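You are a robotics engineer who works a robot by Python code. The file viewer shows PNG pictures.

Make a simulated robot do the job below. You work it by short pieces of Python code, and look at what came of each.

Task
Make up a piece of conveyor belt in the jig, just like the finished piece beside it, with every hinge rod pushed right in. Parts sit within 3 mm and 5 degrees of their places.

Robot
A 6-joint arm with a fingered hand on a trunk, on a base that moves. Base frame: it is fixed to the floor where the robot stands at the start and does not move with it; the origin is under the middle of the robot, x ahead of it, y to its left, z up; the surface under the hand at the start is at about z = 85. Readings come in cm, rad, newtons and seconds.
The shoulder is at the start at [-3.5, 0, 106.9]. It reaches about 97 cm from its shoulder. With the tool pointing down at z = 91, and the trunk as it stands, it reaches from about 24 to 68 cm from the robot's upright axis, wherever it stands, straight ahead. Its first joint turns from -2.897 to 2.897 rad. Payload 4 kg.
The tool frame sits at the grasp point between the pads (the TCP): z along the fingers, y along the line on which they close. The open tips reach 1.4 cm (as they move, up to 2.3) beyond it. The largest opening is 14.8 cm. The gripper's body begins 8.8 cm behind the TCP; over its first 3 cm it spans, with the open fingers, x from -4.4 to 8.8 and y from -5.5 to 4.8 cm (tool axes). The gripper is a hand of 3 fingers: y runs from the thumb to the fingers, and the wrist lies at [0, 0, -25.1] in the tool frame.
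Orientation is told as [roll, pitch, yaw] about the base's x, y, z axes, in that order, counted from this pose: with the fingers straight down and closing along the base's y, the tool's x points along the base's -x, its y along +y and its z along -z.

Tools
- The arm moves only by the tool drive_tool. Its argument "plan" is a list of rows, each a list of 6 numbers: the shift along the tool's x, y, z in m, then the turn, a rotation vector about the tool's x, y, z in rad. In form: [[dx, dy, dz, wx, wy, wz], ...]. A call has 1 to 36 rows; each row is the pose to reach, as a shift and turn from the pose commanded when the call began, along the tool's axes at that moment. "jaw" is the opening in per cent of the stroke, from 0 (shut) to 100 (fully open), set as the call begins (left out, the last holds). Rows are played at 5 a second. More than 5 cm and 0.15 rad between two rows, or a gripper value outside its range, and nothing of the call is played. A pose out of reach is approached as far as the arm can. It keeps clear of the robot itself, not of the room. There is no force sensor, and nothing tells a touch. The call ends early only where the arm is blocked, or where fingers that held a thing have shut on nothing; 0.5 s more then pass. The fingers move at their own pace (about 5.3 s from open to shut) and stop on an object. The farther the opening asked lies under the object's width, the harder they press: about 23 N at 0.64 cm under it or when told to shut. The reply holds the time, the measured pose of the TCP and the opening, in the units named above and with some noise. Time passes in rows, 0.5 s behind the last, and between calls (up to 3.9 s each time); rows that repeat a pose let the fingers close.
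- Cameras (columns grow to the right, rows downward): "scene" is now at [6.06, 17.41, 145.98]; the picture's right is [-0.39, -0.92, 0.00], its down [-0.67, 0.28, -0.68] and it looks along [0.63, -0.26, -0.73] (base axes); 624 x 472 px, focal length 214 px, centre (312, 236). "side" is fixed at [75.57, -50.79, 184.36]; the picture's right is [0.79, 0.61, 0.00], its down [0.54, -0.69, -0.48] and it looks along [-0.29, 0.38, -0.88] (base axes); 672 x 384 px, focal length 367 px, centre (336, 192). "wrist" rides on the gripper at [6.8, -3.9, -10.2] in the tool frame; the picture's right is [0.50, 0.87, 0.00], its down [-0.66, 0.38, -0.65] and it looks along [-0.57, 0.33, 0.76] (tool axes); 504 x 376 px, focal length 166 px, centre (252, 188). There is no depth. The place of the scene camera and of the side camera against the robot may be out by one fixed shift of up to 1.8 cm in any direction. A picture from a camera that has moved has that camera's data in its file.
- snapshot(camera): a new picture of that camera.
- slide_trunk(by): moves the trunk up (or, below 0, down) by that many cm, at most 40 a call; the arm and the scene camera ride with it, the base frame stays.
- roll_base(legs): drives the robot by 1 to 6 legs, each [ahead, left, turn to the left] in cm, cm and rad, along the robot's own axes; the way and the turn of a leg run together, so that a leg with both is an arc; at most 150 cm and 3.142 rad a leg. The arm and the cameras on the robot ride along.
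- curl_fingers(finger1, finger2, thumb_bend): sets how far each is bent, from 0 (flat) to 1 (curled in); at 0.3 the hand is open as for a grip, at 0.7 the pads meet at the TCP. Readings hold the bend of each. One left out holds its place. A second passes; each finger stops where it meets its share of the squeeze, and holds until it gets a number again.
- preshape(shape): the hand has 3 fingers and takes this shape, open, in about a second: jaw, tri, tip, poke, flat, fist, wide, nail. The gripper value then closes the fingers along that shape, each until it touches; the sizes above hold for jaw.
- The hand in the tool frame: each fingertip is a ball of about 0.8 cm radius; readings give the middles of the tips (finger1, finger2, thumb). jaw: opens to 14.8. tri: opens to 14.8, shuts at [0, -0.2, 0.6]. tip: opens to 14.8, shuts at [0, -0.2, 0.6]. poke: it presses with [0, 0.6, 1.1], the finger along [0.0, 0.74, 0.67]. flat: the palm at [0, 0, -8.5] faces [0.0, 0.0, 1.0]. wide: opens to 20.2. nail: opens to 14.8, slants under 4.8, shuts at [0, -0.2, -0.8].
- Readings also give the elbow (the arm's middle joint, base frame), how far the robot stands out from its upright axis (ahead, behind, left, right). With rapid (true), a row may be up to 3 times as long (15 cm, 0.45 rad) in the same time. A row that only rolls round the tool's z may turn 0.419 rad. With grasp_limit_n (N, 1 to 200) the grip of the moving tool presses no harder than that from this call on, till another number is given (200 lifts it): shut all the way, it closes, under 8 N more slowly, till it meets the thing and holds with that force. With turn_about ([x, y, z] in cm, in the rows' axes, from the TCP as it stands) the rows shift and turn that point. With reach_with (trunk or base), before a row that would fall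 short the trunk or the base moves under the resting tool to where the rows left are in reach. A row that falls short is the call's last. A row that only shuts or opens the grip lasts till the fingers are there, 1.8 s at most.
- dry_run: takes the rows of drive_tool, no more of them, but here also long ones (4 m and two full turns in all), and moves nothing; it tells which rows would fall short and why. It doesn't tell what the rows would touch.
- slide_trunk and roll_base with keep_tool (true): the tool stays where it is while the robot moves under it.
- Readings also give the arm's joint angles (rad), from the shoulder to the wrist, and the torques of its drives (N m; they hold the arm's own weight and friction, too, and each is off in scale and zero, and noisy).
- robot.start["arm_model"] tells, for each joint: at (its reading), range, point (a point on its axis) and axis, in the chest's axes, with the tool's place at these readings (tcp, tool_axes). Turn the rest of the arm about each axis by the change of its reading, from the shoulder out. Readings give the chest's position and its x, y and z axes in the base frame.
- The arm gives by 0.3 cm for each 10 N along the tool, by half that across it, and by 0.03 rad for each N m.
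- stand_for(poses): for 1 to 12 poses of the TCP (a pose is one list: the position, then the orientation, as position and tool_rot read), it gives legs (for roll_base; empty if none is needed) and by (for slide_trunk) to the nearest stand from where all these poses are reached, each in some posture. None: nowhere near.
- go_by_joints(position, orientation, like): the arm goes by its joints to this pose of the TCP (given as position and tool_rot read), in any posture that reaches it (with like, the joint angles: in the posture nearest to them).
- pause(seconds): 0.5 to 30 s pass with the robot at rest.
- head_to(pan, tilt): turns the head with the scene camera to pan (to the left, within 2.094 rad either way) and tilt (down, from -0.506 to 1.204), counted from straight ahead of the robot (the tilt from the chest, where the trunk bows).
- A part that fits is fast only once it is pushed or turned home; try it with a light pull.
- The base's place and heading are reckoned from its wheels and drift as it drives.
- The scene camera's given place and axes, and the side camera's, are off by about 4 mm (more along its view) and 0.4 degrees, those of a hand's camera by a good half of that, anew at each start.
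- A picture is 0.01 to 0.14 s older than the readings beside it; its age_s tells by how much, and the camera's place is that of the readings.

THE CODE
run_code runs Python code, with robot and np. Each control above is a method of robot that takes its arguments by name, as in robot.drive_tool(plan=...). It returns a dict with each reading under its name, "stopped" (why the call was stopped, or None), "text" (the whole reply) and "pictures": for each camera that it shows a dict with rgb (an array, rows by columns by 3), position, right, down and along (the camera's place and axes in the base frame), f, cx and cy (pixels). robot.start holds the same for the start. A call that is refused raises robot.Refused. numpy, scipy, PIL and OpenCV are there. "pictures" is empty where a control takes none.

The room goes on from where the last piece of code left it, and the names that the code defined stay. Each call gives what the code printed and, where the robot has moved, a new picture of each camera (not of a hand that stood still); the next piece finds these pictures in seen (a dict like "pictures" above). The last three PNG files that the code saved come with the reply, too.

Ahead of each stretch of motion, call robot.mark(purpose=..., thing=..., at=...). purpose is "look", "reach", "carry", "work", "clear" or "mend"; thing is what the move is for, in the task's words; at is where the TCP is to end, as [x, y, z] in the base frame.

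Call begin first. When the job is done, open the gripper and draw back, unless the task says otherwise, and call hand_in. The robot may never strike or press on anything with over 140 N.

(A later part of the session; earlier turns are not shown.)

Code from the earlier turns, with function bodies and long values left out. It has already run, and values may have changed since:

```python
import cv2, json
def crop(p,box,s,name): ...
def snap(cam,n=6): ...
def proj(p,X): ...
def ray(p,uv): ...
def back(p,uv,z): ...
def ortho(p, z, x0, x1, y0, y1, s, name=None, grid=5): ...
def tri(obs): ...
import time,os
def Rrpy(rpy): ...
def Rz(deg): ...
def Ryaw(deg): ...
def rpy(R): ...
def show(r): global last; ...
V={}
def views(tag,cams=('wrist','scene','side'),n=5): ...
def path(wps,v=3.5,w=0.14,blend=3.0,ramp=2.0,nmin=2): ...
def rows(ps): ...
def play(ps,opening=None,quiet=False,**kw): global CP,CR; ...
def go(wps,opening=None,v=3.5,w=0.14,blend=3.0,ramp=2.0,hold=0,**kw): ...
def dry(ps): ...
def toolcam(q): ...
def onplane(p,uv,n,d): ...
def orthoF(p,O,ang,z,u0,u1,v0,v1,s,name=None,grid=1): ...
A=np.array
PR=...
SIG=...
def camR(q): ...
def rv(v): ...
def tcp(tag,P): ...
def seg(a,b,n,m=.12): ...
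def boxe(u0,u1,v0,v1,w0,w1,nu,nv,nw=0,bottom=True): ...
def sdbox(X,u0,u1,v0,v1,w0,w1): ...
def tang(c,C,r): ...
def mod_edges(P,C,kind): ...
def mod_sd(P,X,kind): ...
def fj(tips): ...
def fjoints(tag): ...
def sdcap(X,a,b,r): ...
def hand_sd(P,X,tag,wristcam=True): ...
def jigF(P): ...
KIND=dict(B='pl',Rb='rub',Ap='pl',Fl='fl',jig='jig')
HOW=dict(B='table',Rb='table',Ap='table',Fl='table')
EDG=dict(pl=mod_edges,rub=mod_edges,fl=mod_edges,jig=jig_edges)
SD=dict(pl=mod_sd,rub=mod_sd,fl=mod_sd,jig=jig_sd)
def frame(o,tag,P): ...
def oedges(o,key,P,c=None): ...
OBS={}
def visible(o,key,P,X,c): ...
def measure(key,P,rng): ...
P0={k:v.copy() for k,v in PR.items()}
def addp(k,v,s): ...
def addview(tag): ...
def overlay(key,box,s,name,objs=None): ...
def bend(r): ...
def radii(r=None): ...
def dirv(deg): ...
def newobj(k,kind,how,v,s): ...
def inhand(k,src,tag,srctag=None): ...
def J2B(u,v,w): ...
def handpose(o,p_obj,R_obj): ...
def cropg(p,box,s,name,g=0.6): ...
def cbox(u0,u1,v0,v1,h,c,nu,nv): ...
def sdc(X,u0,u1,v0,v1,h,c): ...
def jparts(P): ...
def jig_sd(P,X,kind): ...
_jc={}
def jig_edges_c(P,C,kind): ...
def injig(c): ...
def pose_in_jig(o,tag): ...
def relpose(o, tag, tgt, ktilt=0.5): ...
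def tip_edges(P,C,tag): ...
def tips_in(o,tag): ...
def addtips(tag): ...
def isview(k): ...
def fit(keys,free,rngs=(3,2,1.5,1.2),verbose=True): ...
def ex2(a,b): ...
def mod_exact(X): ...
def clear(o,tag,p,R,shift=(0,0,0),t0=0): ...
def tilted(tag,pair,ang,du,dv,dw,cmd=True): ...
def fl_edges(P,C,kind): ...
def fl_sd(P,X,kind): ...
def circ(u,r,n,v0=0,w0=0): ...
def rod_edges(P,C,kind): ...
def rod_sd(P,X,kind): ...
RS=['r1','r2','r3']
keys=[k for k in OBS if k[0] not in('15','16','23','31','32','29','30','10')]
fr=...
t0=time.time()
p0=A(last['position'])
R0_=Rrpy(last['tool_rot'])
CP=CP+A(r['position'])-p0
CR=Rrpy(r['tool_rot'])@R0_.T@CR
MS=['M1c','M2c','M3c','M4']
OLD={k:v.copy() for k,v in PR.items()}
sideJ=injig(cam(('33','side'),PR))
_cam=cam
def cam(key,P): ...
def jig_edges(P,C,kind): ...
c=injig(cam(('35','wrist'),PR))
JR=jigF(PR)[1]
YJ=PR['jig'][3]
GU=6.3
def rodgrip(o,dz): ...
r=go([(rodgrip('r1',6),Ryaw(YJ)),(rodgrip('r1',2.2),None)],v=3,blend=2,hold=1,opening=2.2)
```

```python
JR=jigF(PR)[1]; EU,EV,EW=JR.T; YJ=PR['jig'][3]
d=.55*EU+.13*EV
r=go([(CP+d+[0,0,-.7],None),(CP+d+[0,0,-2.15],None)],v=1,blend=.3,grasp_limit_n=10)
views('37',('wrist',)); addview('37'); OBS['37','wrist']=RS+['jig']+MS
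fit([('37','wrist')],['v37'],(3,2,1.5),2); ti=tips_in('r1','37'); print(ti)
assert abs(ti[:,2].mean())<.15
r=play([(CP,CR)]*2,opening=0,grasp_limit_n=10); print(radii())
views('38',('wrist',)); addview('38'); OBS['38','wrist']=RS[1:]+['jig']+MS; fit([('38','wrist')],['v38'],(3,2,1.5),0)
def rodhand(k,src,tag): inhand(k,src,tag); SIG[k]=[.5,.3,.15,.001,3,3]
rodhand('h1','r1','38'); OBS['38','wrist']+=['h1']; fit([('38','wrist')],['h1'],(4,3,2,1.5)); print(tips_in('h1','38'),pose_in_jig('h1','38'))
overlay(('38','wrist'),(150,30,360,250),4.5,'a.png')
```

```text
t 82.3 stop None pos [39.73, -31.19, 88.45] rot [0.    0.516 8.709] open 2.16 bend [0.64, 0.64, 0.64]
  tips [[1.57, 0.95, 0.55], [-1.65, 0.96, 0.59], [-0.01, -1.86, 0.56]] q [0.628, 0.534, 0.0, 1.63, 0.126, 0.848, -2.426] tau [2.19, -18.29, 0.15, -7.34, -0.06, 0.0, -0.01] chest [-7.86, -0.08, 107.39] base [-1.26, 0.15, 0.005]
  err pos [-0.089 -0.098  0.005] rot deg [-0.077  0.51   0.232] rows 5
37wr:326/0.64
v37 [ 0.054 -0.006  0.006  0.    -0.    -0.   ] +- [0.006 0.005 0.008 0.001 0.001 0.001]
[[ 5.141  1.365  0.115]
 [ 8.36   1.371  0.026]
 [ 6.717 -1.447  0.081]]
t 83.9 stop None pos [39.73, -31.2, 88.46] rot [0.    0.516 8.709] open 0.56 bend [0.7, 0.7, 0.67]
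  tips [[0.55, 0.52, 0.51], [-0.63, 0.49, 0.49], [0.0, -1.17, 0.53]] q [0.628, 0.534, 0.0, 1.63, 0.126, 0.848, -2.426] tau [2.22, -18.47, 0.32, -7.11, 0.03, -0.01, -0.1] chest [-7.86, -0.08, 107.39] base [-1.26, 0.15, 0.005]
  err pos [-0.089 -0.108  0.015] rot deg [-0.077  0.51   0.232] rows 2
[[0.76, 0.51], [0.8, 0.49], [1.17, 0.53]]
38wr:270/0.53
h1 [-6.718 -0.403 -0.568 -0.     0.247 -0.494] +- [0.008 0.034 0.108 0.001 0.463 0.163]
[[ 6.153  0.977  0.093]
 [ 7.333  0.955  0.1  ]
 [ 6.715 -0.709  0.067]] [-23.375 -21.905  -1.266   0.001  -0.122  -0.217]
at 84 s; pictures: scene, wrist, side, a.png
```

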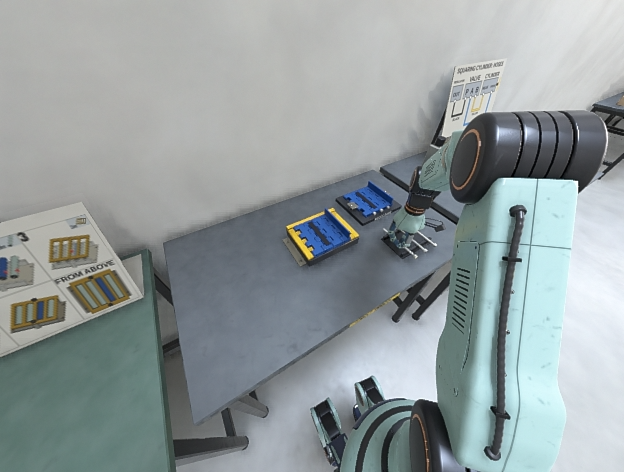

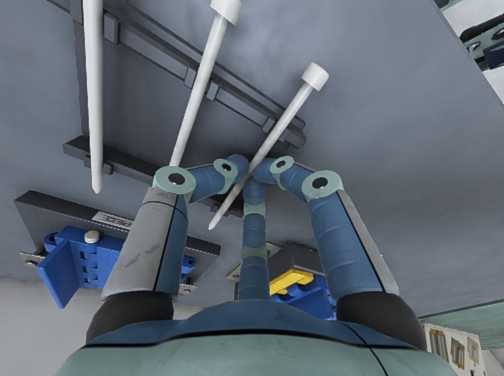

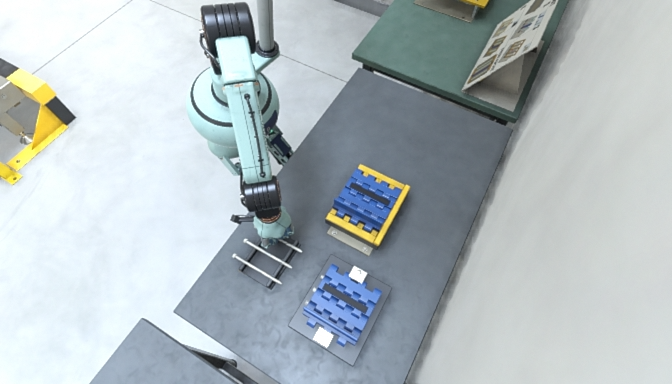

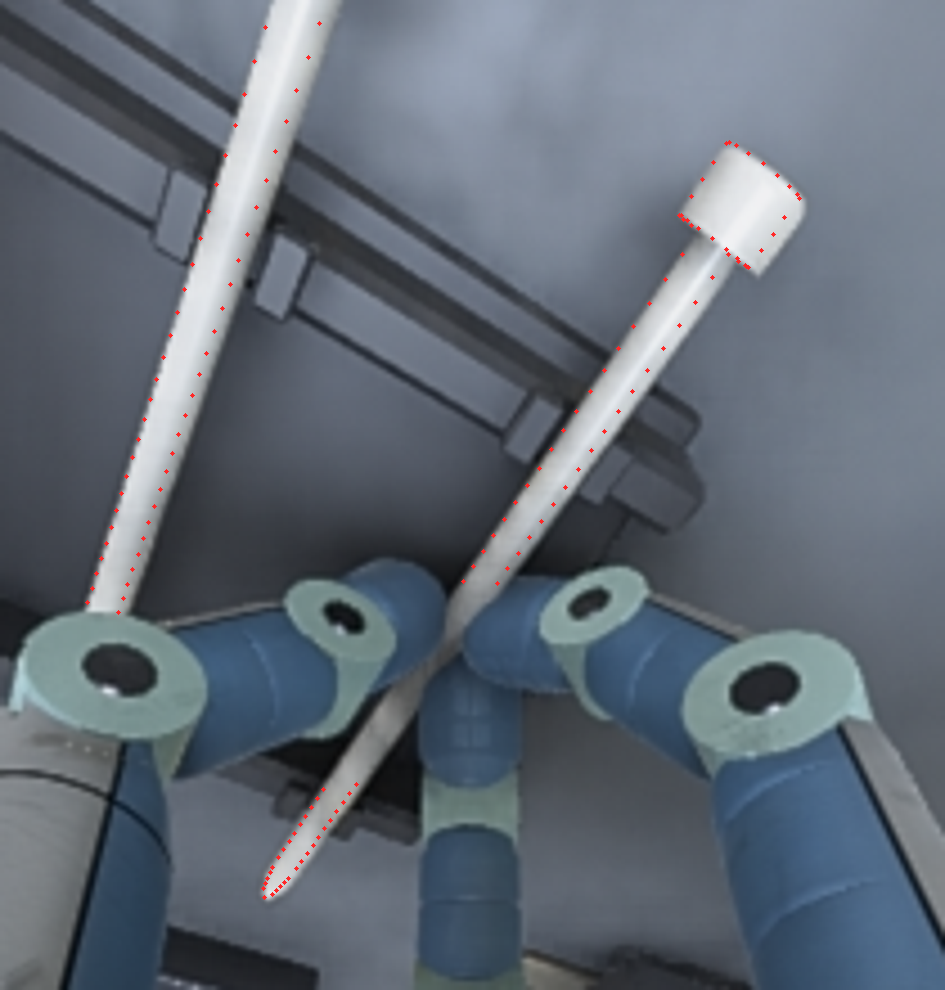

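```python
robot.mark(purpose='carry',thing='first hinge rod',at=list(J2B(-10.2,4.3,1.33)))
r=go([(CP+[0,0,2.0],None)],v=1)
views('39',('wrist',)); addview('39')
m=np.zeros((376,504),np.uint8); cv2.line(m,(316,76),(258,160),1,5); cv2.line(m,(235,193),(213,226),1,3); m=m>0
print(V['38','wrist']['f64'][m].mean(),V['39','wrist']['f64'][m].mean()); assert V['39','wrist']['f64'][m].mean()>170
p,R=relpose('h1','38',(-23.6,3.9,.76),0)
r=go([(CP+[0,0,1.8]+3*EV-1*EU,None),(p-2*EU+[0,0,1.2]-2*EV,R),(p-1.5*EU,R),(p,R)],v=2.8,blend=1.2,hold=1)
views('40',n=8); addview('40'); rodhand('h1b','h1','40'); OBS['40','wrist']=['h1b','jig']+MS
fit([('40','wrist')],['h1b','v40'],(4,3,2,1.5),2); print(pose_in_jig('h1b','40'))
overlay(('40','wrist'),(60,30,360,300),4,'a.png');cropg(V['40','wrist'],(170,190,260,270),12,'b.png',.7);cropg(V['40','scene'],(270,220,370,310),10,'c.png',.8)
```

```text
t 85.1 stop None pos [39.83, -31.15, 90.34] rot [0.    0.516 8.709] open 0.55 bend [0.7, 0.7, 0.67]
  tips [[0.53, 0.48, 0.48], [-0.63, 0.49, 0.49], [0.0, -1.17, 0.53]] q [0.634, 0.504, 0.0, 1.618, 0.122, 0.888, -2.424] tau [2.22, -18.43, 0.27, -7.65, 0.02, -0.02, -0.07] chest [-7.86, -0.07, 107.39] base [-1.26, 0.15, 0.005]
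  err pos [ 0.011 -0.058 -0.105] rot deg [-0.077  0.51   0.232] rows 4
189.25771765522026 199.66146375303504
t 88.2 stop None pos [35.73, -5.75, 90.43] rot [0.172 0.172 8.652] open 0.52 bend [0.7, 0.7, 0.67]
  tips [[0.67, 0.38, 0.61], [-0.63, 0.49, 0.49], [0.0, -1.17, 0.53]] q [0.15, 0.195, 0.0, 2.121, 0.045, 0.661, -1.902] tau [0.17, -13.77, 0.35, -6.1, 0.12, -0.13, -0.02] chest [-7.86, -0.08, 107.39] base [-1.26, 0.15, 0.005]
  err pos [-0.017 -0.167 -0.041] rot deg [ 0.144  0.196 -0.043] rows 14
40wr:475/0.53
h1b [-6.677 -0.609 -0.541  0.    -3.093  0.587] +- [0.013 0.036 0.122 0.001 0.53  0.175]
v40 [-0.     0.042  0.006  0.001  0.001  0.001] +- [0.021 0.013 0.013 0.001 0.001 0.001]
[-23.686   3.733   0.749   0.217  -3.499   0.312]
at 88 s; pictures: scene, wrist, side, a.png, b.png, c.png
```

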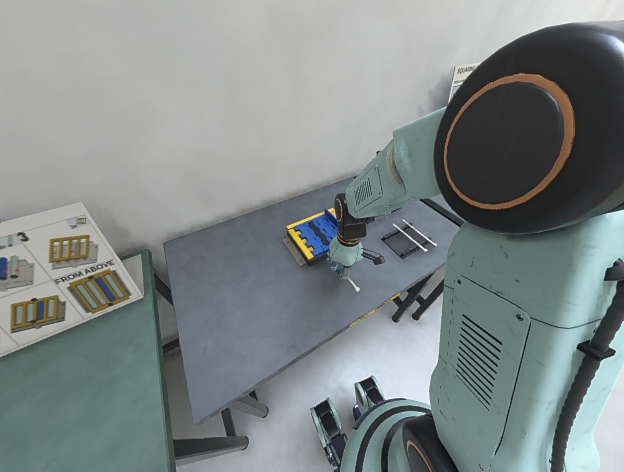

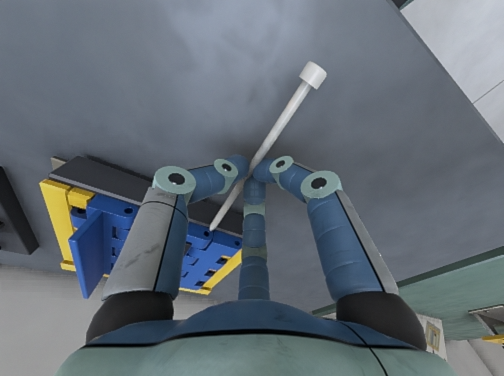

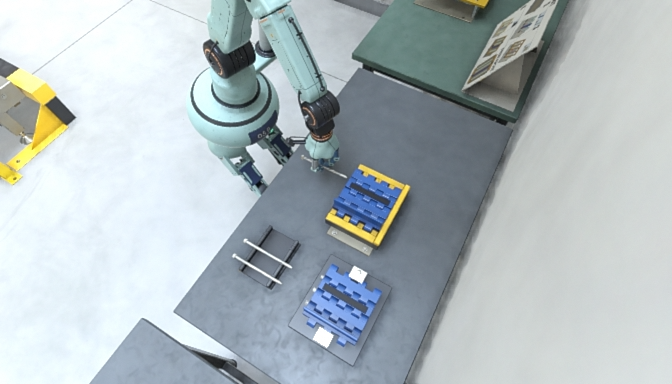

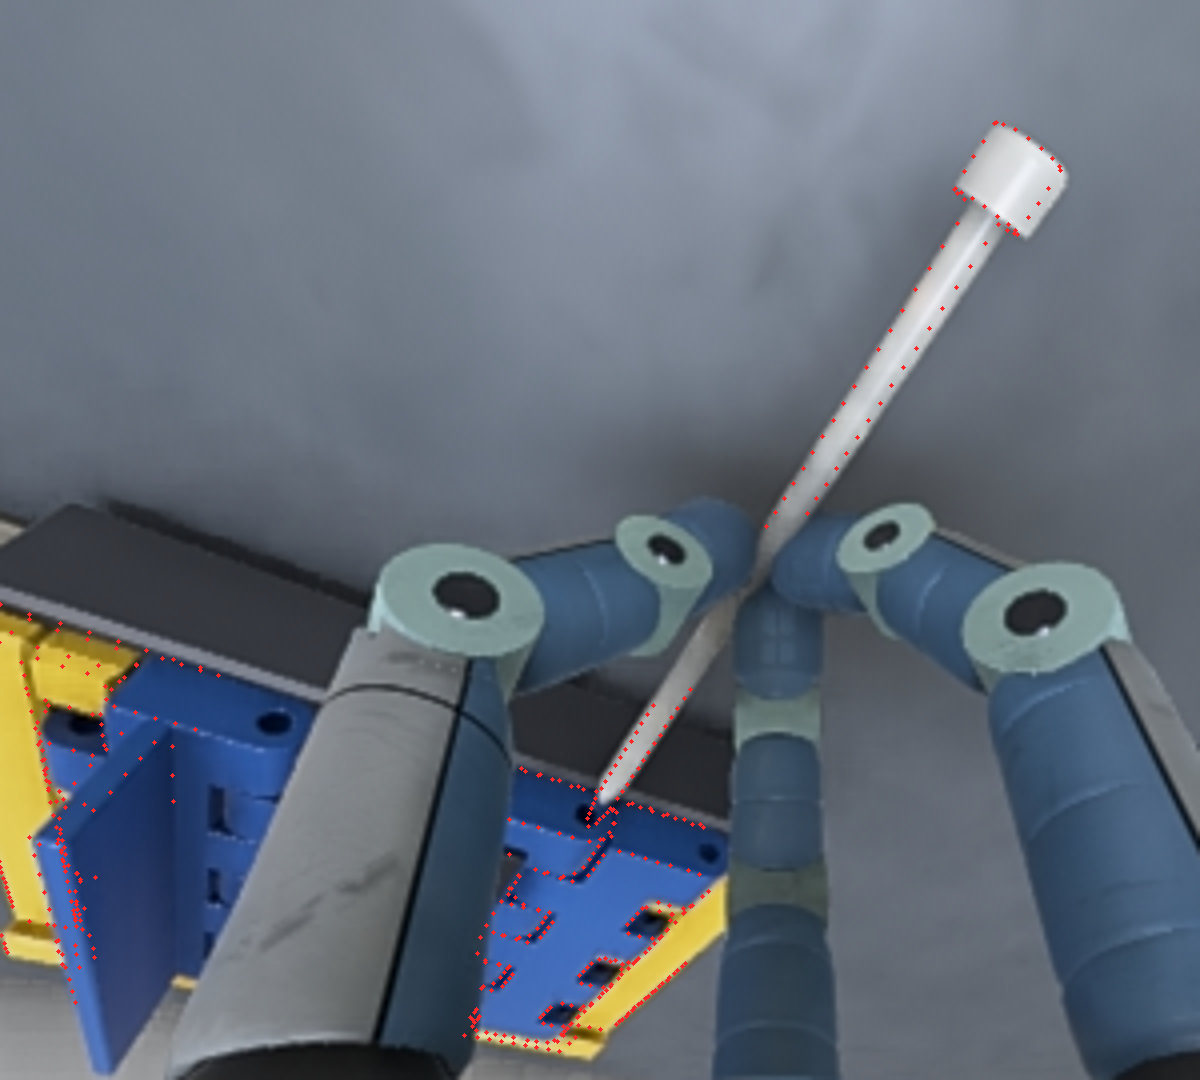

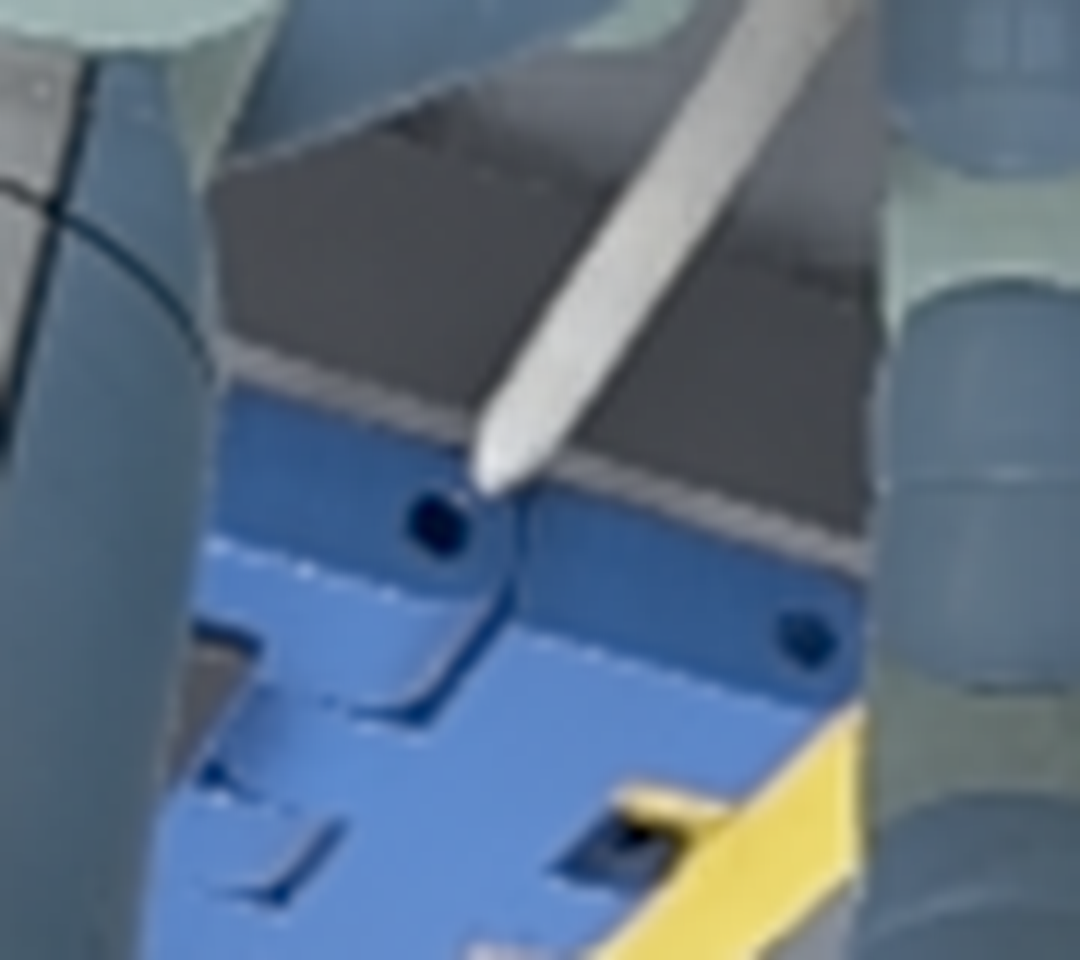

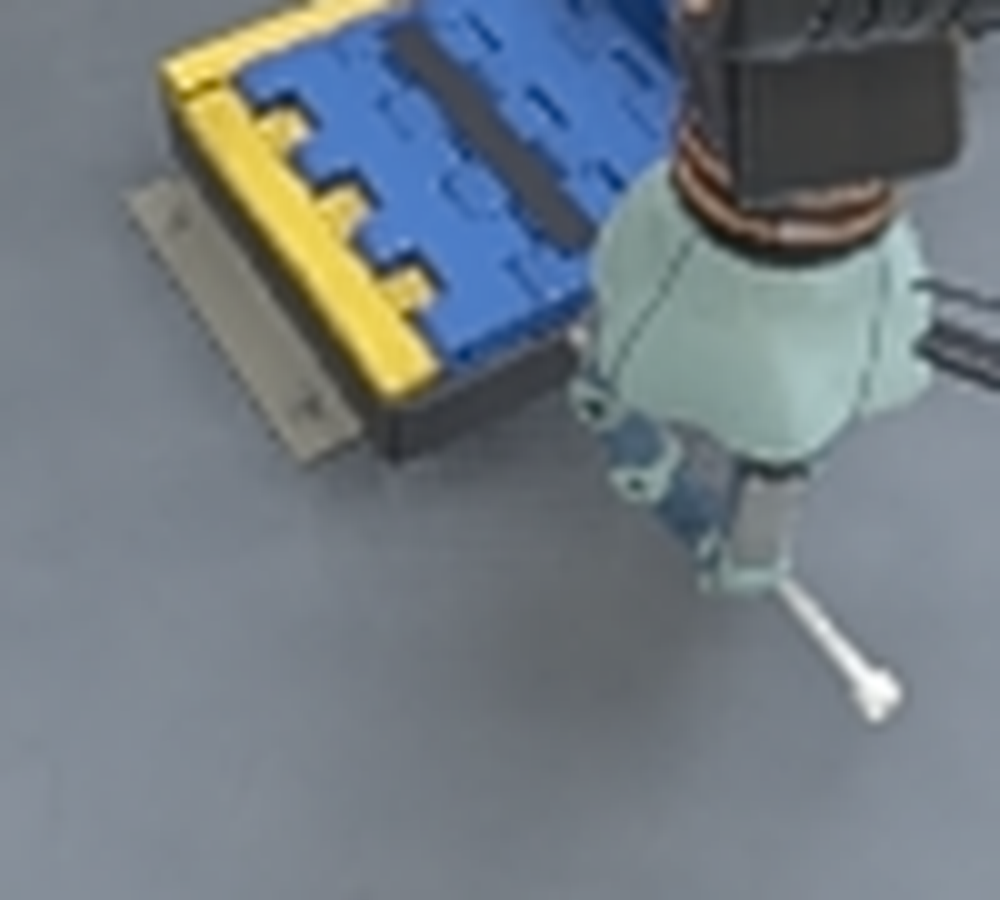

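```python
_measure=measure
def measure(key,P,rng):
    out=[m for m in _measure(key,P,rng) if KIND.get(m[0])!='rod']
    q=V[key]; c=cam(key,P)
    if 'lr' not in q: q['lr']=(np.log(q['f64'][...,0]+25) if key[1]=='wrist' else q['f64'][...,0]/200).astype(np.float32)
    for o in OBS[key]:
        if KIND.get(o)!='rod': continue
        X,Tn=oedges(o,key,P,c); i=np.where(visible(o,key,P,X,c))[0]
        if len(i)==0: continue
        p,R=frame(o,key[0],P); u=(X[i]-p)@R[:,0]; u=np.where(u<.01,-.4,np.minimum(u,P['rd'][1]-.5))
        uv=proj(c,X[i]); t=proj(c,X[i]+.01*Tn[i])-uv; t/=np.linalg.norm(t,axis=1,keepdims=True)+1e-12; n=np.c_[-t[:,1],t[:,0]]
        n*=np.sign(((uv-proj(c,p+u[:,None]*R[:,0]))*n).sum(1))[:,None]
        s=np.arange(-rng-.5,rng+.55,.1)
        pts=uv[:,None,None]+n[:,None,None]*s[None,:,None,None]+t[:,None,None]*A([-.7,0,.7])[None,None,:,None]-.5
        pf=cv2.remap(q['lr'],pts[...,0].reshape(len(i),-1).astype(np.float32),pts[...,1].reshape(len(i),-1).astype(np.float32),cv2.INTER_CUBIC).reshape(pts.shape[:3]).mean(2)
        g=pf[:,:-10]-pf[:,10:]; sm=s[5:-5]; j=g.argmax(1); gm=g.max(1)
        w=np.clip((gm-.05)/.15,0,1)*(j>0)*(j<len(sm)-1); k=w>0
        if k.any(): out.append((o,i[k],(uv+n*sm[j][:,None])[k],n[k],w[k]))
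    return out
def rod_edges(P,C,kind):
    r,L,lt,rt,rh,lh=P['rd']; E=[]
    for t,t2,th in zip(tang((0,0),C[1:],r),tang((0,0),C[1:],rt),tang((0,0),C[1:],rh)):
        E+=[seg((0,*t),(L-lt,*t),44,.02),seg((L-lt,*t),(L-rt,*t2),5,.02),seg((-lh,*th),(0,*th),4,.15)]
    E+=[circ(0,rh,20),circ(-lh,rh,20)]
    c=A([L-rt,0,0]); d=(c-C)/np.linalg.norm(c-C); e=A([1.,0,0])-d*d[0]; e/=np.linalg.norm(e); g=np.cross(d,e); an=np.radians(np.linspace(-30,30,7))[:,None]
    E.append(np.c_[c+rt*(np.cos(an)*e+np.sin(an)*g),-np.sin(an)*e+np.cos(an)*g])
    return np.vstack(E)
def rod_sd(P,X,kind):
    r,L,lt,rt,rh,lh=P['rd']; q=np.hypot(X[...,1],X[...,2]); u=X[...,0]
    return np.minimum(np.maximum(q-r+.01,np.abs(u-(L-lt)/2)-(L-lt)/2),np.maximum(q-rh,np.abs(u+lh/2)-lh/2))
EDG['rod']=rod_edges;SD['rod']=rod_sd
addp('rd',[.28,15.05,.9,.1,.58,.8],[.03,.2,.2,.02,.05,.05])
OBS['38','wrist']=RS[1:]+['jig']+MS+['h1']
PR['h1b']=P0['h1b'].copy(); OBS['40','side']=['h1b','r2','r3','jig']+MS
fit([('40','wrist'),('40','side')],['h1b'],(3,2,1.5))
for o in RS: SIG[o]=[.5,.5,.5,.001,.05,2]
K2=[('35','wrist'),('35','side'),('36','wrist'),('37','wrist'),('38','wrist'),('40','wrist'),('40','side')]
fit(K2,['jig','v35','v36','v37','v38','v40','t36','h1','h1b']+RS+['rd'],(2,1.5,1.2,1.2),2)
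def rodline(o,tag):
    p,R=frame(o,tag,PR); pj,Rj=jigF(PR); return Rj.T@(p-pj),Rj.T@(p+R[:,0]*PR['rd'][1]-pj)
print(rodline('h1b','40'),tips_in('h1b','40'))
overlay(('40','wrist'),(170,50,340,260),5,'a.png');overlay(('40','side'),(290,140,380,200),13,'b.png',['h1b'])
c=injig(cam(('40','wrist'),PR))
print([onplane(c,uv,A([1.,0,0]),-7.6) for uv in(A([438,524])/12+[170,190],A([806,637])/12+[170,190],A([273,722])/4+[60,30])])
```

```text
40wr:502/0.47 40si:1494/0.41
h1b [-6.693 -0.54  -0.559  0.    -1.306  0.489] +- [0.007 0.027 0.081 0.001 0.34  0.129]
35wr:628/0.43 35si:1496/0.31 36wr:484/0.33 37wr:383/0.31 38wr:344/0.32 40wr:478/0.34 40si:1460/0.30
jig [53.169 -7.427 89.117  8.416] +- [0.021 0.018 0.014 0.043]
v35 [ 0.028  0.004  0.059 -0.001  0.    -0.   ] +- [0.02  0.021 0.018 0.001 0.001 0.001]
v36 [-0.073 -0.008 -0.005  0.001  0.     0.   ] +- [0.018 0.017 0.016 0.001 0.001 0.001]
v37 [ 0.013 -0.036  0.013  0.     0.    -0.   ] +- [0.018 0.017 0.015 0.001 0.001 0.001]
v38 [ 0.018 -0.032  0.017  0.     0.    -0.   ] +- [0.018 0.017 0.016 0.001 0.001 0.001]
v40 [ 0.015  0.073 -0.02   0.001  0.     0.001] +- [0.025 0.019 0.017 0.001 0.001 0.001]
t36 [ 0.106  0.002  0.052 -0.014 -0.025 -0.002  0.054 -0.071  0.046] +- [0.033 0.028 0.052 0.047 0.029 0.051 0.035 0.029 0.053]
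h1 [-6.716 -0.338 -0.534  0.     0.489 -0.523] +- [0.007 0.034 0.1   0.001 0.406 0.149]
h1b [-6.697 -0.509 -0.621 -0.    -1.213  0.559] +- [0.007 0.029 0.086 0.001 0.365 0.137]
r1 [-23.413 -21.952  -1.304  -0.     -0.009  -0.087] +- [0.019 0.017 0.021 0.001 0.048 0.067]
r2 [-23.424 -27.084  -1.322   0.      0.     -0.132] +- [0.021 0.013 0.027 0.001 0.049 0.067]
r3 [-23.418 -32.104  -1.343   0.     -0.027   0.001] +- [0.027 0.012 0.023 0.001 0.047 0.063]
rd [ 0.314 15.137  0.736  0.12   0.597  0.798] +- [0.002 0.028 0.05  0.017 0.006 0.006]
(array([-23.742,   3.768,   0.657]), array([-8.612,  3.882,  1.09 ])) [[ 6.025  0.825 -0.109]
 [ 7.329  0.932 -0.031]
 [ 6.694 -0.726 -0.051]]
[array([-7.6  ,  3.889,  0.687]), array([-7.6  ,  7.63 ,  0.709]), array([-7.6  , -3.779,  0.73 ])]
at 88 s; pictures: a.png, b.png
```

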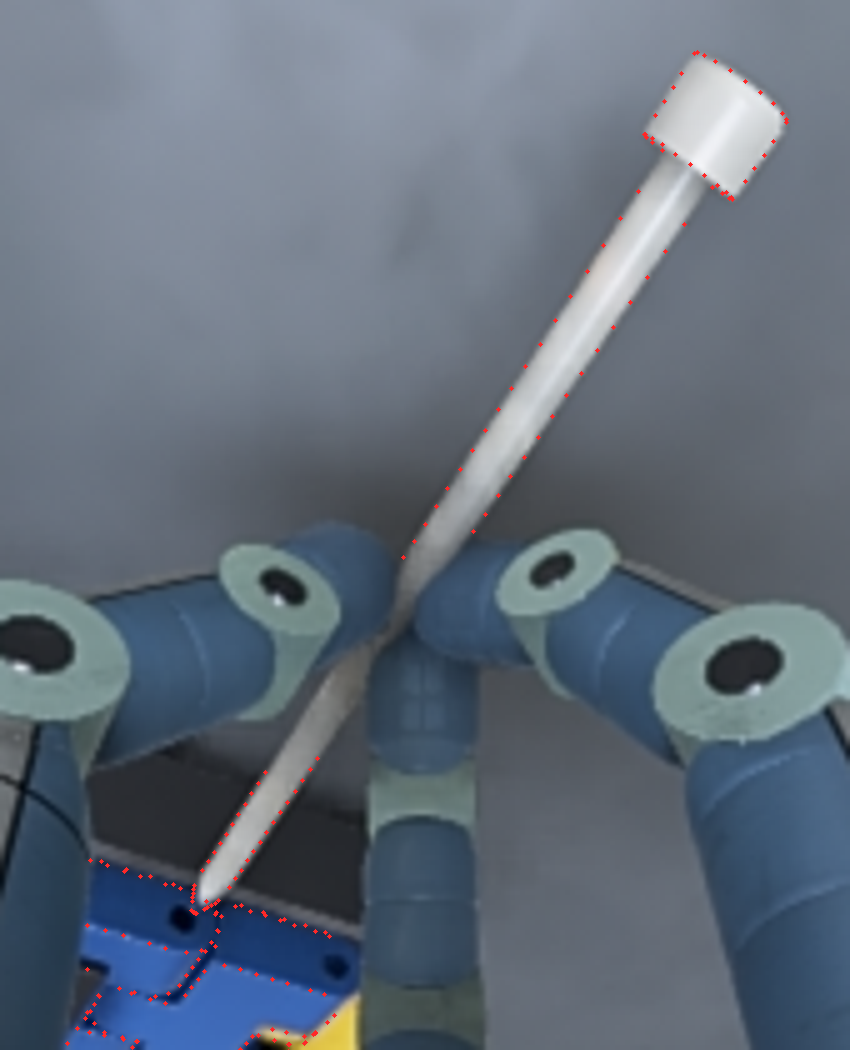

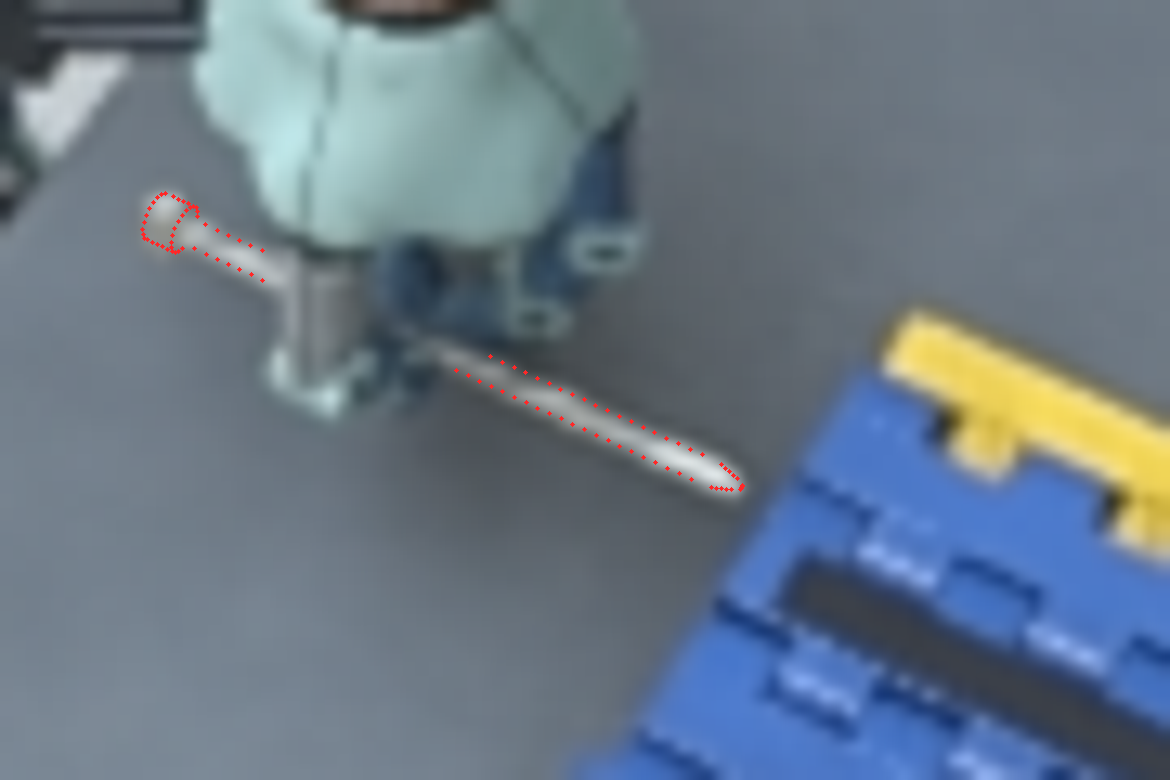

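```python
def tippix(key,o):
    c=cam(key,PR); p,R=frame(o,key[0],PR); L=PR['rd'][1]; a=proj(c,p+R[:,0]*L); b=proj(c,p+R[:,0]*(L-2)); d=(a-b)/np.linalg.norm(a-b); n=A([-d[1],d[0]])
    s,t=np.meshgrid(np.arange(-9,5,.1),np.arange(-6,6,.1),indexing='ij'); uv=a+s[...,None]*d+t[...,None]*n
    im=cv2.remap(V[key]['f64'][...,:2].mean(2).astype(np.float32),(uv[...,0]-.5).astype(np.float32),(uv[...,1]-.5).astype(np.float32),cv2.INTER_CUBIC)
    m=im>(im.max()+np.median(im))/2; nl,lab=cv2.connectedComponents(m.astype(np.uint8)); m=lab==lab.flat[im.argmax()]
    k=m&(s>s[m].max()-1.5); return uv[k].mean(0)
for tag,o in(('36','r1'),('37','r1'),('38','h1'),('36','r3'),('37','r3')):
    uv=tippix((tag,'wrist'),o); h,_=rodline(o,tag); X=back(injig(cam((tag,'wrist'),PR)),uv,-1.315); print(tag,o,uv,X,X-h)
def tip3(tag,o,Lf=15.0):
    uv=tippix((tag,'wrist'),o); h,_=rodline(o,tag); return onplane(injig(cam((tag,'wrist'),PR)),uv,A([1.,0,0]),h[0]+Lf)
print(tippix(('39','wrist'),'h1'),tippix(('40','wrist'),'h1b'),tip3('40','h1b'))
print(tri([(injig(cam(('40',c),PR)),tippix(('40',c),'h1b')) for c in('wrist','side')]))
print(tri([(injig(cam(k,PR)),tippix(k,'r1')) for k in(('37','wrist'),('35','side'))]))
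```

```text
36 r1 [212.29  216.596] [ -8.393 -21.975  -1.315] [15.02  -0.023 -0.011]
37 r1 [209.721 228.287] [ -8.368 -21.97   -1.315] [15.046 -0.018 -0.011]
38 h1 [209.656 228.83 ] [ -8.253 -21.945  -1.315] [15.158  0.008 -0.12 ]
36 r3 [113.787 182.81 ] [ -8.368 -32.121  -1.315] [15.05  -0.017  0.028]
37 r3 [ 96.731 192.156] [ -8.373 -32.134  -1.315] [15.045 -0.03   0.028]
[210.396 228.777] [210.701 229.732] [-8.742  3.968  0.849]
(array([-8.994,  3.9  ,  1.021]), [array([-0.045, -0.043]), array([ 0.011, -0.018])])
(array([ -8.693, -22.034,  -1.079]), [array([0.109, 0.06 ]), array([-0.021,  0.042])])
at 88 s; pictures: none, as the robot has not moved
```

```python
JR=jigF(PR)[1]; EU,EV,EW=JR.T; YJ=PR['jig'][3]
def tooled(tag):
    c=cam((tag,'wrist'),PR); p,R=tcp(tag,PR); t=dict(c); t['position']=R.T@(c['position']-p)
    for k in('right','down','along'): t[k]=R.T@c[k]
    return t
T=tooled('40')
for nm,e,n,pts in (('thumb',A([0,-1,0]),A([1.,0,0]),[(283,586),(28,645)]),('f1',A([.866,.5,0]),A([.5,-.866,0]),[(553,570),(745,663)])):
    print(nm,[(round(X@e,2),round(X[2],2)) for X in [onplane(T,A(uv)/5+[170,50],n,0.9) for uv in pts]])
def rodcmd(tag,head,tip,tgt,k=.8):
    d=(tip-head)/np.linalg.norm(tip-head); D=JR@rv(k*np.cross(d,[1.,0,0]))@JR.T; cp,cr=V[tag,'wrist']['cmd']
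    return J2B(*tgt)+D@(cp-J2B(*tip)),D@cr
tp=tip3('40','h1b',15.04); hd=A([-23.74,3.75,.72]); print(tp)
robot.mark(purpose='work',thing='first hinge rod',at=list(J2B(-10.3,4.3,1.33)))
r=go([rodcmd('40',hd,tp,(-8.1,3.88,.75)),rodcmd('40',hd,tp,(-6.4,3.88,.75))],v=.5,blend=.2,ramp=1.5)
views('41'); addview('41'); rodhand('h1c','h1b','41'); OBS['41','wrist']=['h1c','jig']+MS
fit([('41','wrist')],['h1c','v41'],(3,2,1.5),2); print(rodline('h1c','41'),tips_in('h1c','41'))
cropg(V['41','wrist'],(170,50,340,260),5,'a.png',.8)
```

```text
thumb [(np.float64(2.41), np.float64(-1.37)), (np.float64(4.58), np.float64(-3.95))]
f1 [(np.float64(2.47), np.float64(-1.07)), (np.float64(4.01), np.float64(-3.87))]
[-8.702  3.978  0.821]
t 90.1 stop None pos [37.89, -5.28, 90.33] rot [0.458 0.688 8.193] open 0.51 bend [0.7, 0.7, 0.67]
  tips [[0.67, 0.38, 0.61], [-0.61, 0.39, 0.52], [0.0, -1.17, 0.53]] q [0.134, 0.243, 0.0, 2.037, 0.044, 0.705, -1.876] tau [1.3, -14.79, 0.36, -6.04, 0.06, -0.05, -0.12] chest [-7.86, -0.08, 107.39] base [-1.26, 0.15, 0.005]
  err pos [-0.143 -0.037 -0.114] rot deg [0.401 0.441 0.188] rows 7
41wr:474/0.39
h1c [-6.716 -0.429 -0.42  -0.     1.277  0.087] +- [0.009 0.03  0.093 0.001 0.866 0.294]
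v41 [ 0.045 -0.055  0.082  0.    -0.    -0.   ] +- [0.019 0.011 0.013 0.001 0.001 0.001]
(array([-21.442,   3.899,   0.82 ]), array([-6.304,  3.901,  0.796])) [[ 6.032  0.801 -0.034]
 [ 7.313  0.806  0.044]
 [ 6.696 -0.751  0.039]]
at 90 s; pictures: scene, wrist, side, a.png
```

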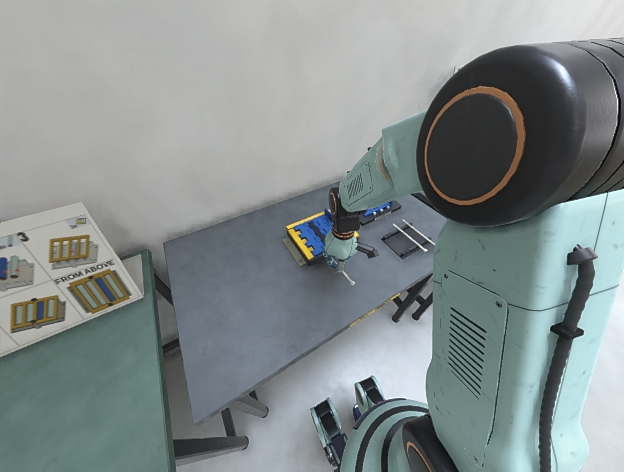

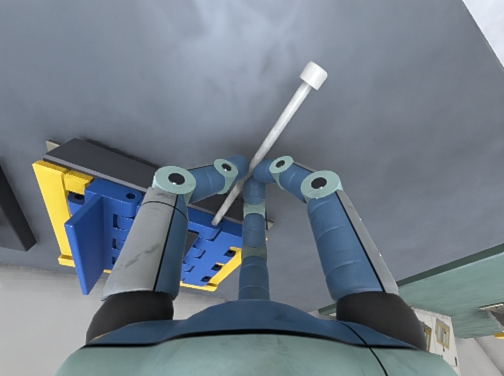

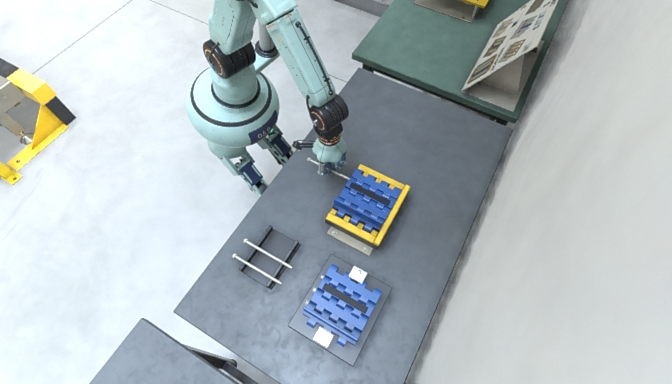

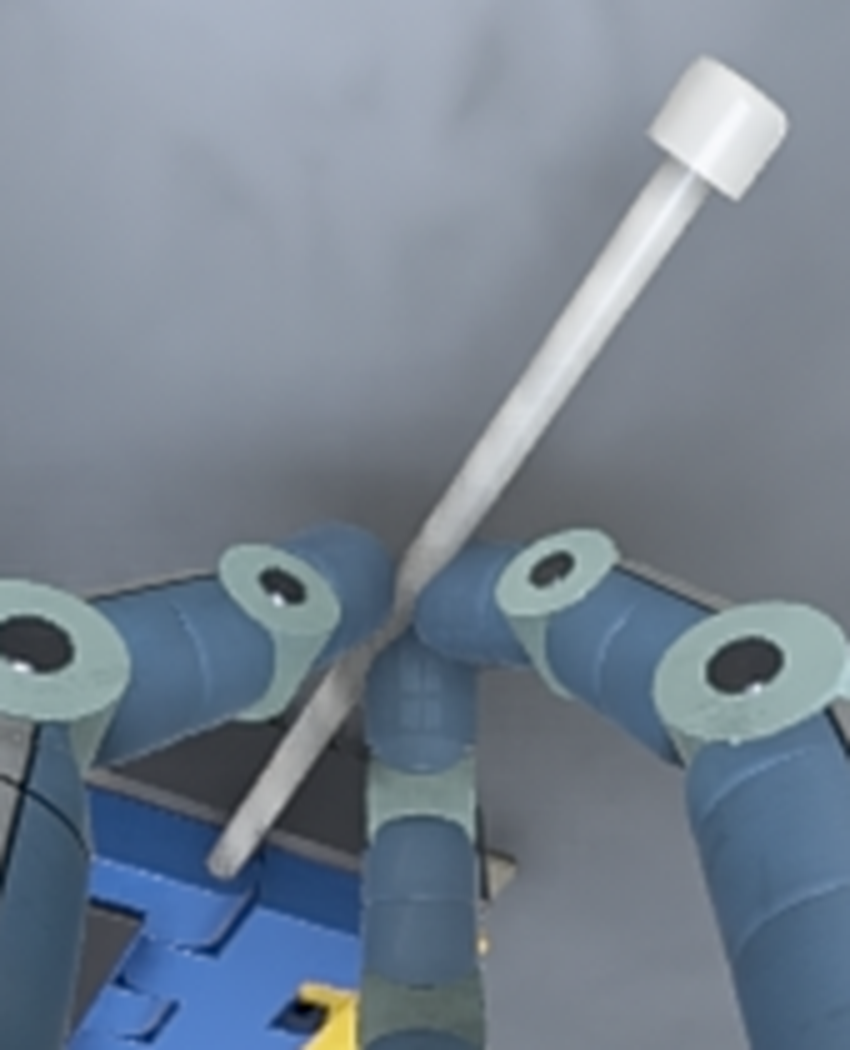

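```python
def newmods(tag):
    global MS
    N=[]
    for i,o in enumerate(MS):
        k='N%d_%s'%(i+1,tag); newobj(k,KIND[o],'injig',PR[o],[.15,.15,.5]); N.append(k)
    MS=N
def tcpJ(tag):
    p,R=tcp(tag,PR); pj,Rj=jigF(PR); return Rj.T@(p-pj)
r=go([(CP+4.4*EU-.03*EV-.02*EW,None)],v=.6,ramp=1.5)
views('42'); addview('42'); rodhand('h1d','h1c','42'); newmods('42'); OBS['42','wrist']=['h1d','jig']+MS
fit([('42','wrist')],['h1d','v42'],(3,2,1.5),0);fit([('42','wrist')],['h1d','v42']+MS,(1.5,1.2),2); print(rodline('h1d','42'),tips_in('h1d','42'),tcpJ('42'))
overlay(('42','wrist'),(10,30,350,300),3.6,'a.png')
```

```text
t 92.2 stop None pos [42.41, -4.75, 90.46] rot [0.458 0.688 8.193] open 0.48 bend [0.7, 0.7, 0.67]
  tips [[0.67, 0.38, 0.61], [-0.65, 0.55, 0.56], [0.02, -1.14, 0.52]] q [0.112, 0.326, 0.0, 1.887, 0.035, 0.771, -1.847] tau [0.81, -15.64, 0.18, -7.16, 0.1, -0.18, -0.08] chest [-7.86, -0.08, 107.39] base [-1.26, 0.15, 0.005]
  err pos [ 0.02  -0.122  0.036] rot deg [0.401 0.441 0.188] rows 9
42wr:454/0.35
h1d [-6.709 -0.415 -0.54  -0.     0.851  0.225] +- [0.007 0.033 0.096 0.001 0.74  0.305]
v42 [-0.03  -0.054  0.018 -0.    -0.    -0.   ] +- [0.019 0.012 0.012 0.001 0.001 0.001]
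N1_42 [-0.099  5.726  0.01 ] +- [0.048 0.022 0.213]
N2_42 [-0.049  1.999  0.039] +- [0.09  0.021 0.22 ]
N3_42 [-0.001 -1.844  0.14 ] +- [0.099 0.056 0.457]
N4_42 [-0.005 -5.595  0.234] +- [0.025 0.015 0.143]
(array([-17.065,   3.758,   0.857]), array([-1.93 ,  3.826,  0.608])) [[ 6.039  0.774  0.026]
 [ 7.36   0.934  0.083]
 [ 6.676 -0.751  0.119]] [-10.355   4.172   1.389]
at 92 s; pictures: scene, wrist, side, a.png
```

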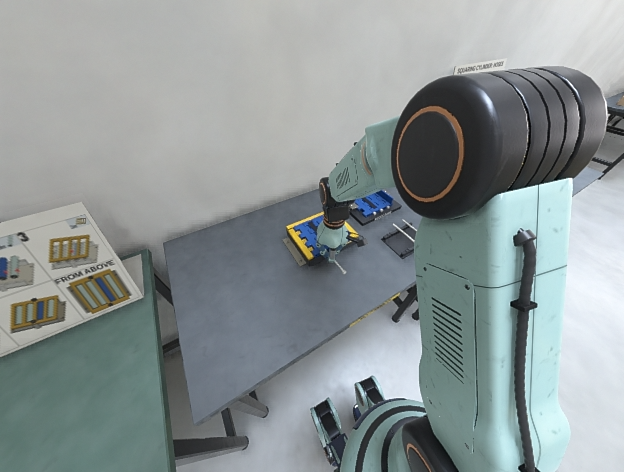

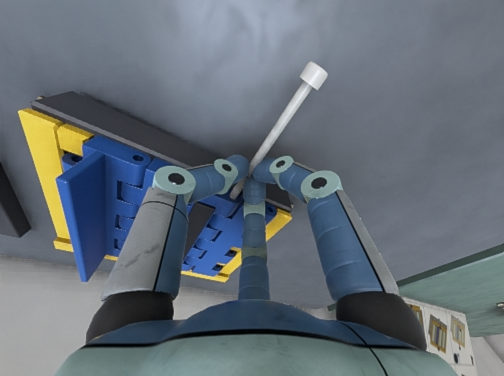

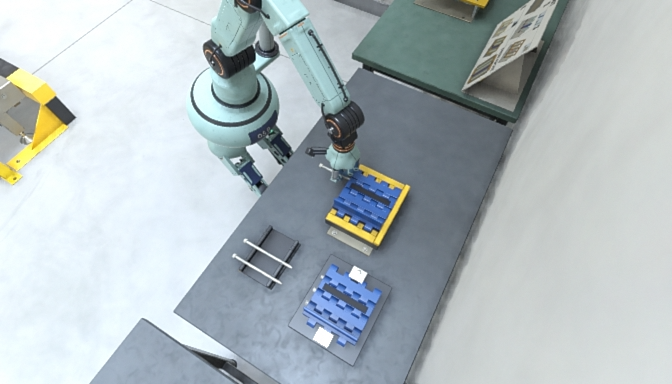

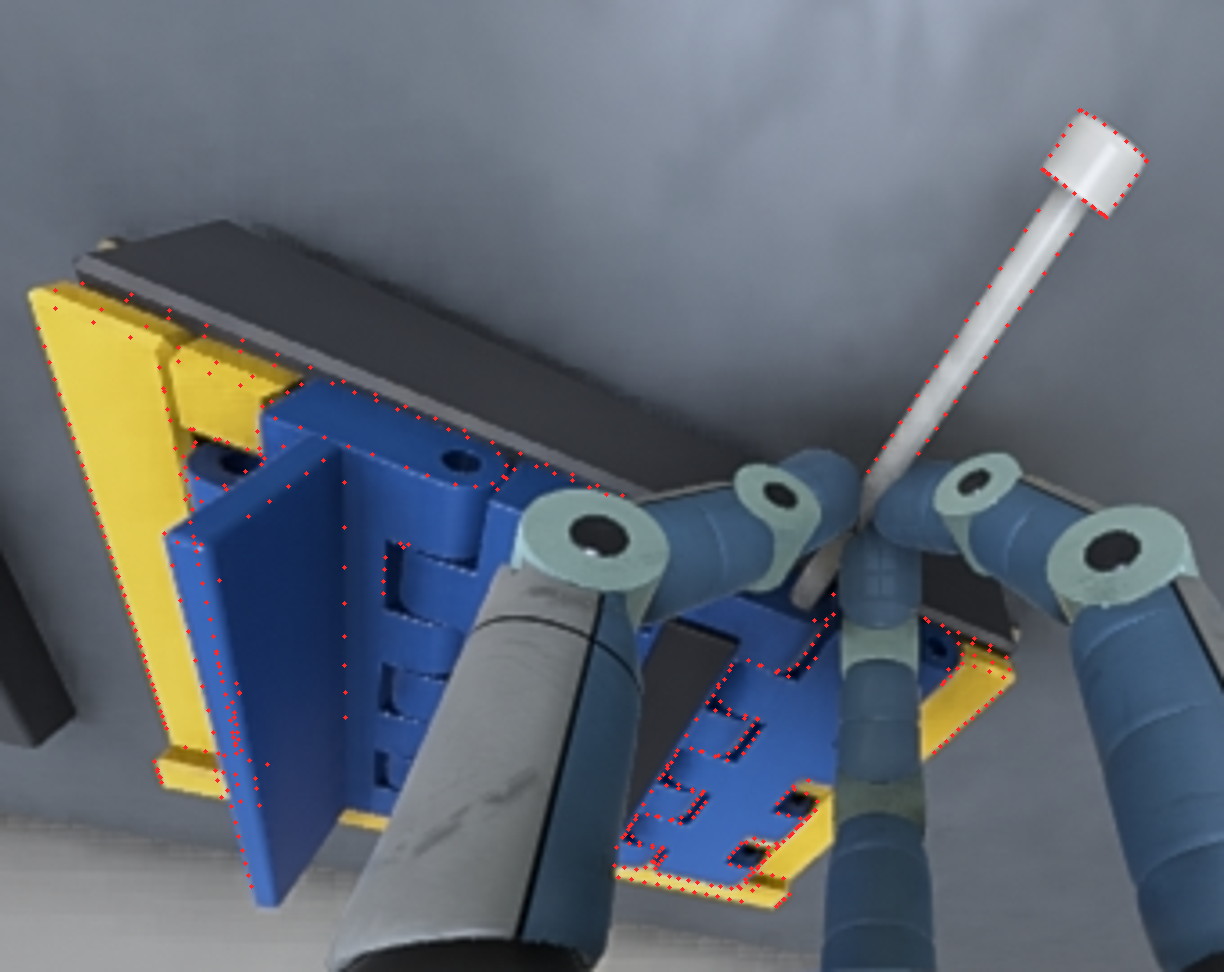

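```python
def pushpose(u,v,w,tilt,g=A([-.35,-.2,.55])):
    R=rv(-EV*np.radians(tilt))@Ryaw(YJ+30); return J2B(u,v,w)-R@g,R
def release_rod():
    ps=[(CP+JR@A(d),CR) for d in((-.15,0,0),(-.5,.02,0),(-.95,.03,.1),(-1.5,.03,.8),(-2.2,.03,1.8),(-2.7,.03,2.4))]
    return play(ps,opening=1.7)
dry([pushpose(-19.7,3.83,.65,15),pushpose(-20,3.83,3,15)])
robot.mark(purpose='reach',thing='head of the first hinge rod',at=list(pushpose(-19.6,3.83,.65,15)[0]))
r=release_rod()
views('43'); addview('43'); newobj('q1','rod','jig6',[-17.07,3.8,.6,0,-.6,0],[.5,.3,.2,.001,1,1]); OBS['43','wrist']=['q1','jig']+MS
fit([('43','wrist')],['q1','v43'],(4,3,2,1.5),2); print(rodline('q1','43'))
overlay(('43','wrist'),(10,30,350,300),3.6,'b.png')
hu,hv,hw=PR['q1'][:3]; assert abs(hu+17.07)<1 and abs(hv-3.8)<.4
r=go([pushpose(hu-3,hv,3.3,15),pushpose(hu-2.6,hv,.62,15)],v=2,w=.12,blend=1.2,hold=1,opening=0,grasp_limit_n=10)
views('44'); addview('44'); OBS['44','wrist']=['q1','jig']+MS; OBS['44','side']=['q1','jig','r2','r3']+MS
fit([('43','wrist'),('44','wrist')],['q1','v43','v44'],(3,2,1.5),2); print(rodline('q1','44'),tips_in('q1','44'))
overlay(('44','wrist'),(110,110,400,320),4,'a.png');overlay(('44','side'),(290,140,380,200),13,'c.png',['q1'])
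```

```text
every row is in reach
fingertips at the last pose, as now bent (base frame): [[31.8, -6.8, 91.8], [32.6, -6.0, 92.1], [33.2, -7.7, 92.3]]
t 93.9 stop None pos [39.73, -4.99, 92.93] rot [0.115 0.688 8.193] open 1.82 bend [0.66, 0.66, 0.65]
  tips [[1.38, 0.75, 0.7], [-1.37, 0.89, 0.57], [0.03, -1.52, 0.57]] q [0.119, 0.23, 0.0, 1.962, 0.024, 0.791, -1.845] tau [0.51, -13.81, 0.36, -7.07, 0.0, 0.06, -0.02] chest [-7.85, -0.08, 107.39] base [-1.26, 0.15, 0.005]
  err pos [0.016 0.004 0.106] rot deg [0.06  0.393 0.191] rows 6
43wr:429/0.38
q1 [-17.23    3.723   0.546  -0.     -0.653   0.319] +- [0.057 0.045 0.165 0.001 0.968 0.382]
v43 [-0.003 -0.06  -0.01  -0.     0.    -0.   ] +- [0.018 0.012 0.015 0.001 0.001 0.001]
(array([-17.23 ,   3.723,   0.546]), array([-2.094,  3.807,  0.719]))
t 96.4 stop None pos [32.42, -6.88, 90.21] rot [ -7.62  -12.777  39.362] open 0.0 bend [0.7, 0.7, 0.7]
  tips [[0.59, 0.4, 0.65], [-0.74, 0.41, 0.53], [-0.02, -0.71, 0.68]] q [0.262, 0.047, 0.0, 2.416, 0.492, 0.307, -2.948] tau [0.81, -10.26, 0.28, -5.83, 0.03, -0.22, -0.04] chest [-7.86, -0.08, 107.39] base [-1.26, 0.15, 0.005]
  err pos [-0.062 -0.154  0.046] rot deg [-0.103  0.142  0.081] rows 10
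43wr:427/0.40 44wr:453/0.55
q1 [-17.253   3.724   0.536  -0.     -0.675   0.36 ] +- [0.047 0.045 0.165 0.001 0.968 0.38 ]
v43 [-0.002 -0.06  -0.011 -0.     0.    -0.   ] +- [0.018 0.012 0.015 0.001 0.001 0.001]
v44 [ 0.06  -0.019  0.069  0.    -0.    -0.   ] +- [0.028 0.013 0.017 0.001 0.001 0.001]
(array([-17.253,   3.724,   0.536]), array([-2.118,  3.819,  0.715])) [[-3.674 -0.063 -0.155]
 [-2.588  0.606  0.241]
 [-2.619 -0.724  0.082]]
at 96 s; pictures: scene, wrist, side, b.png, a.png, c.png
```

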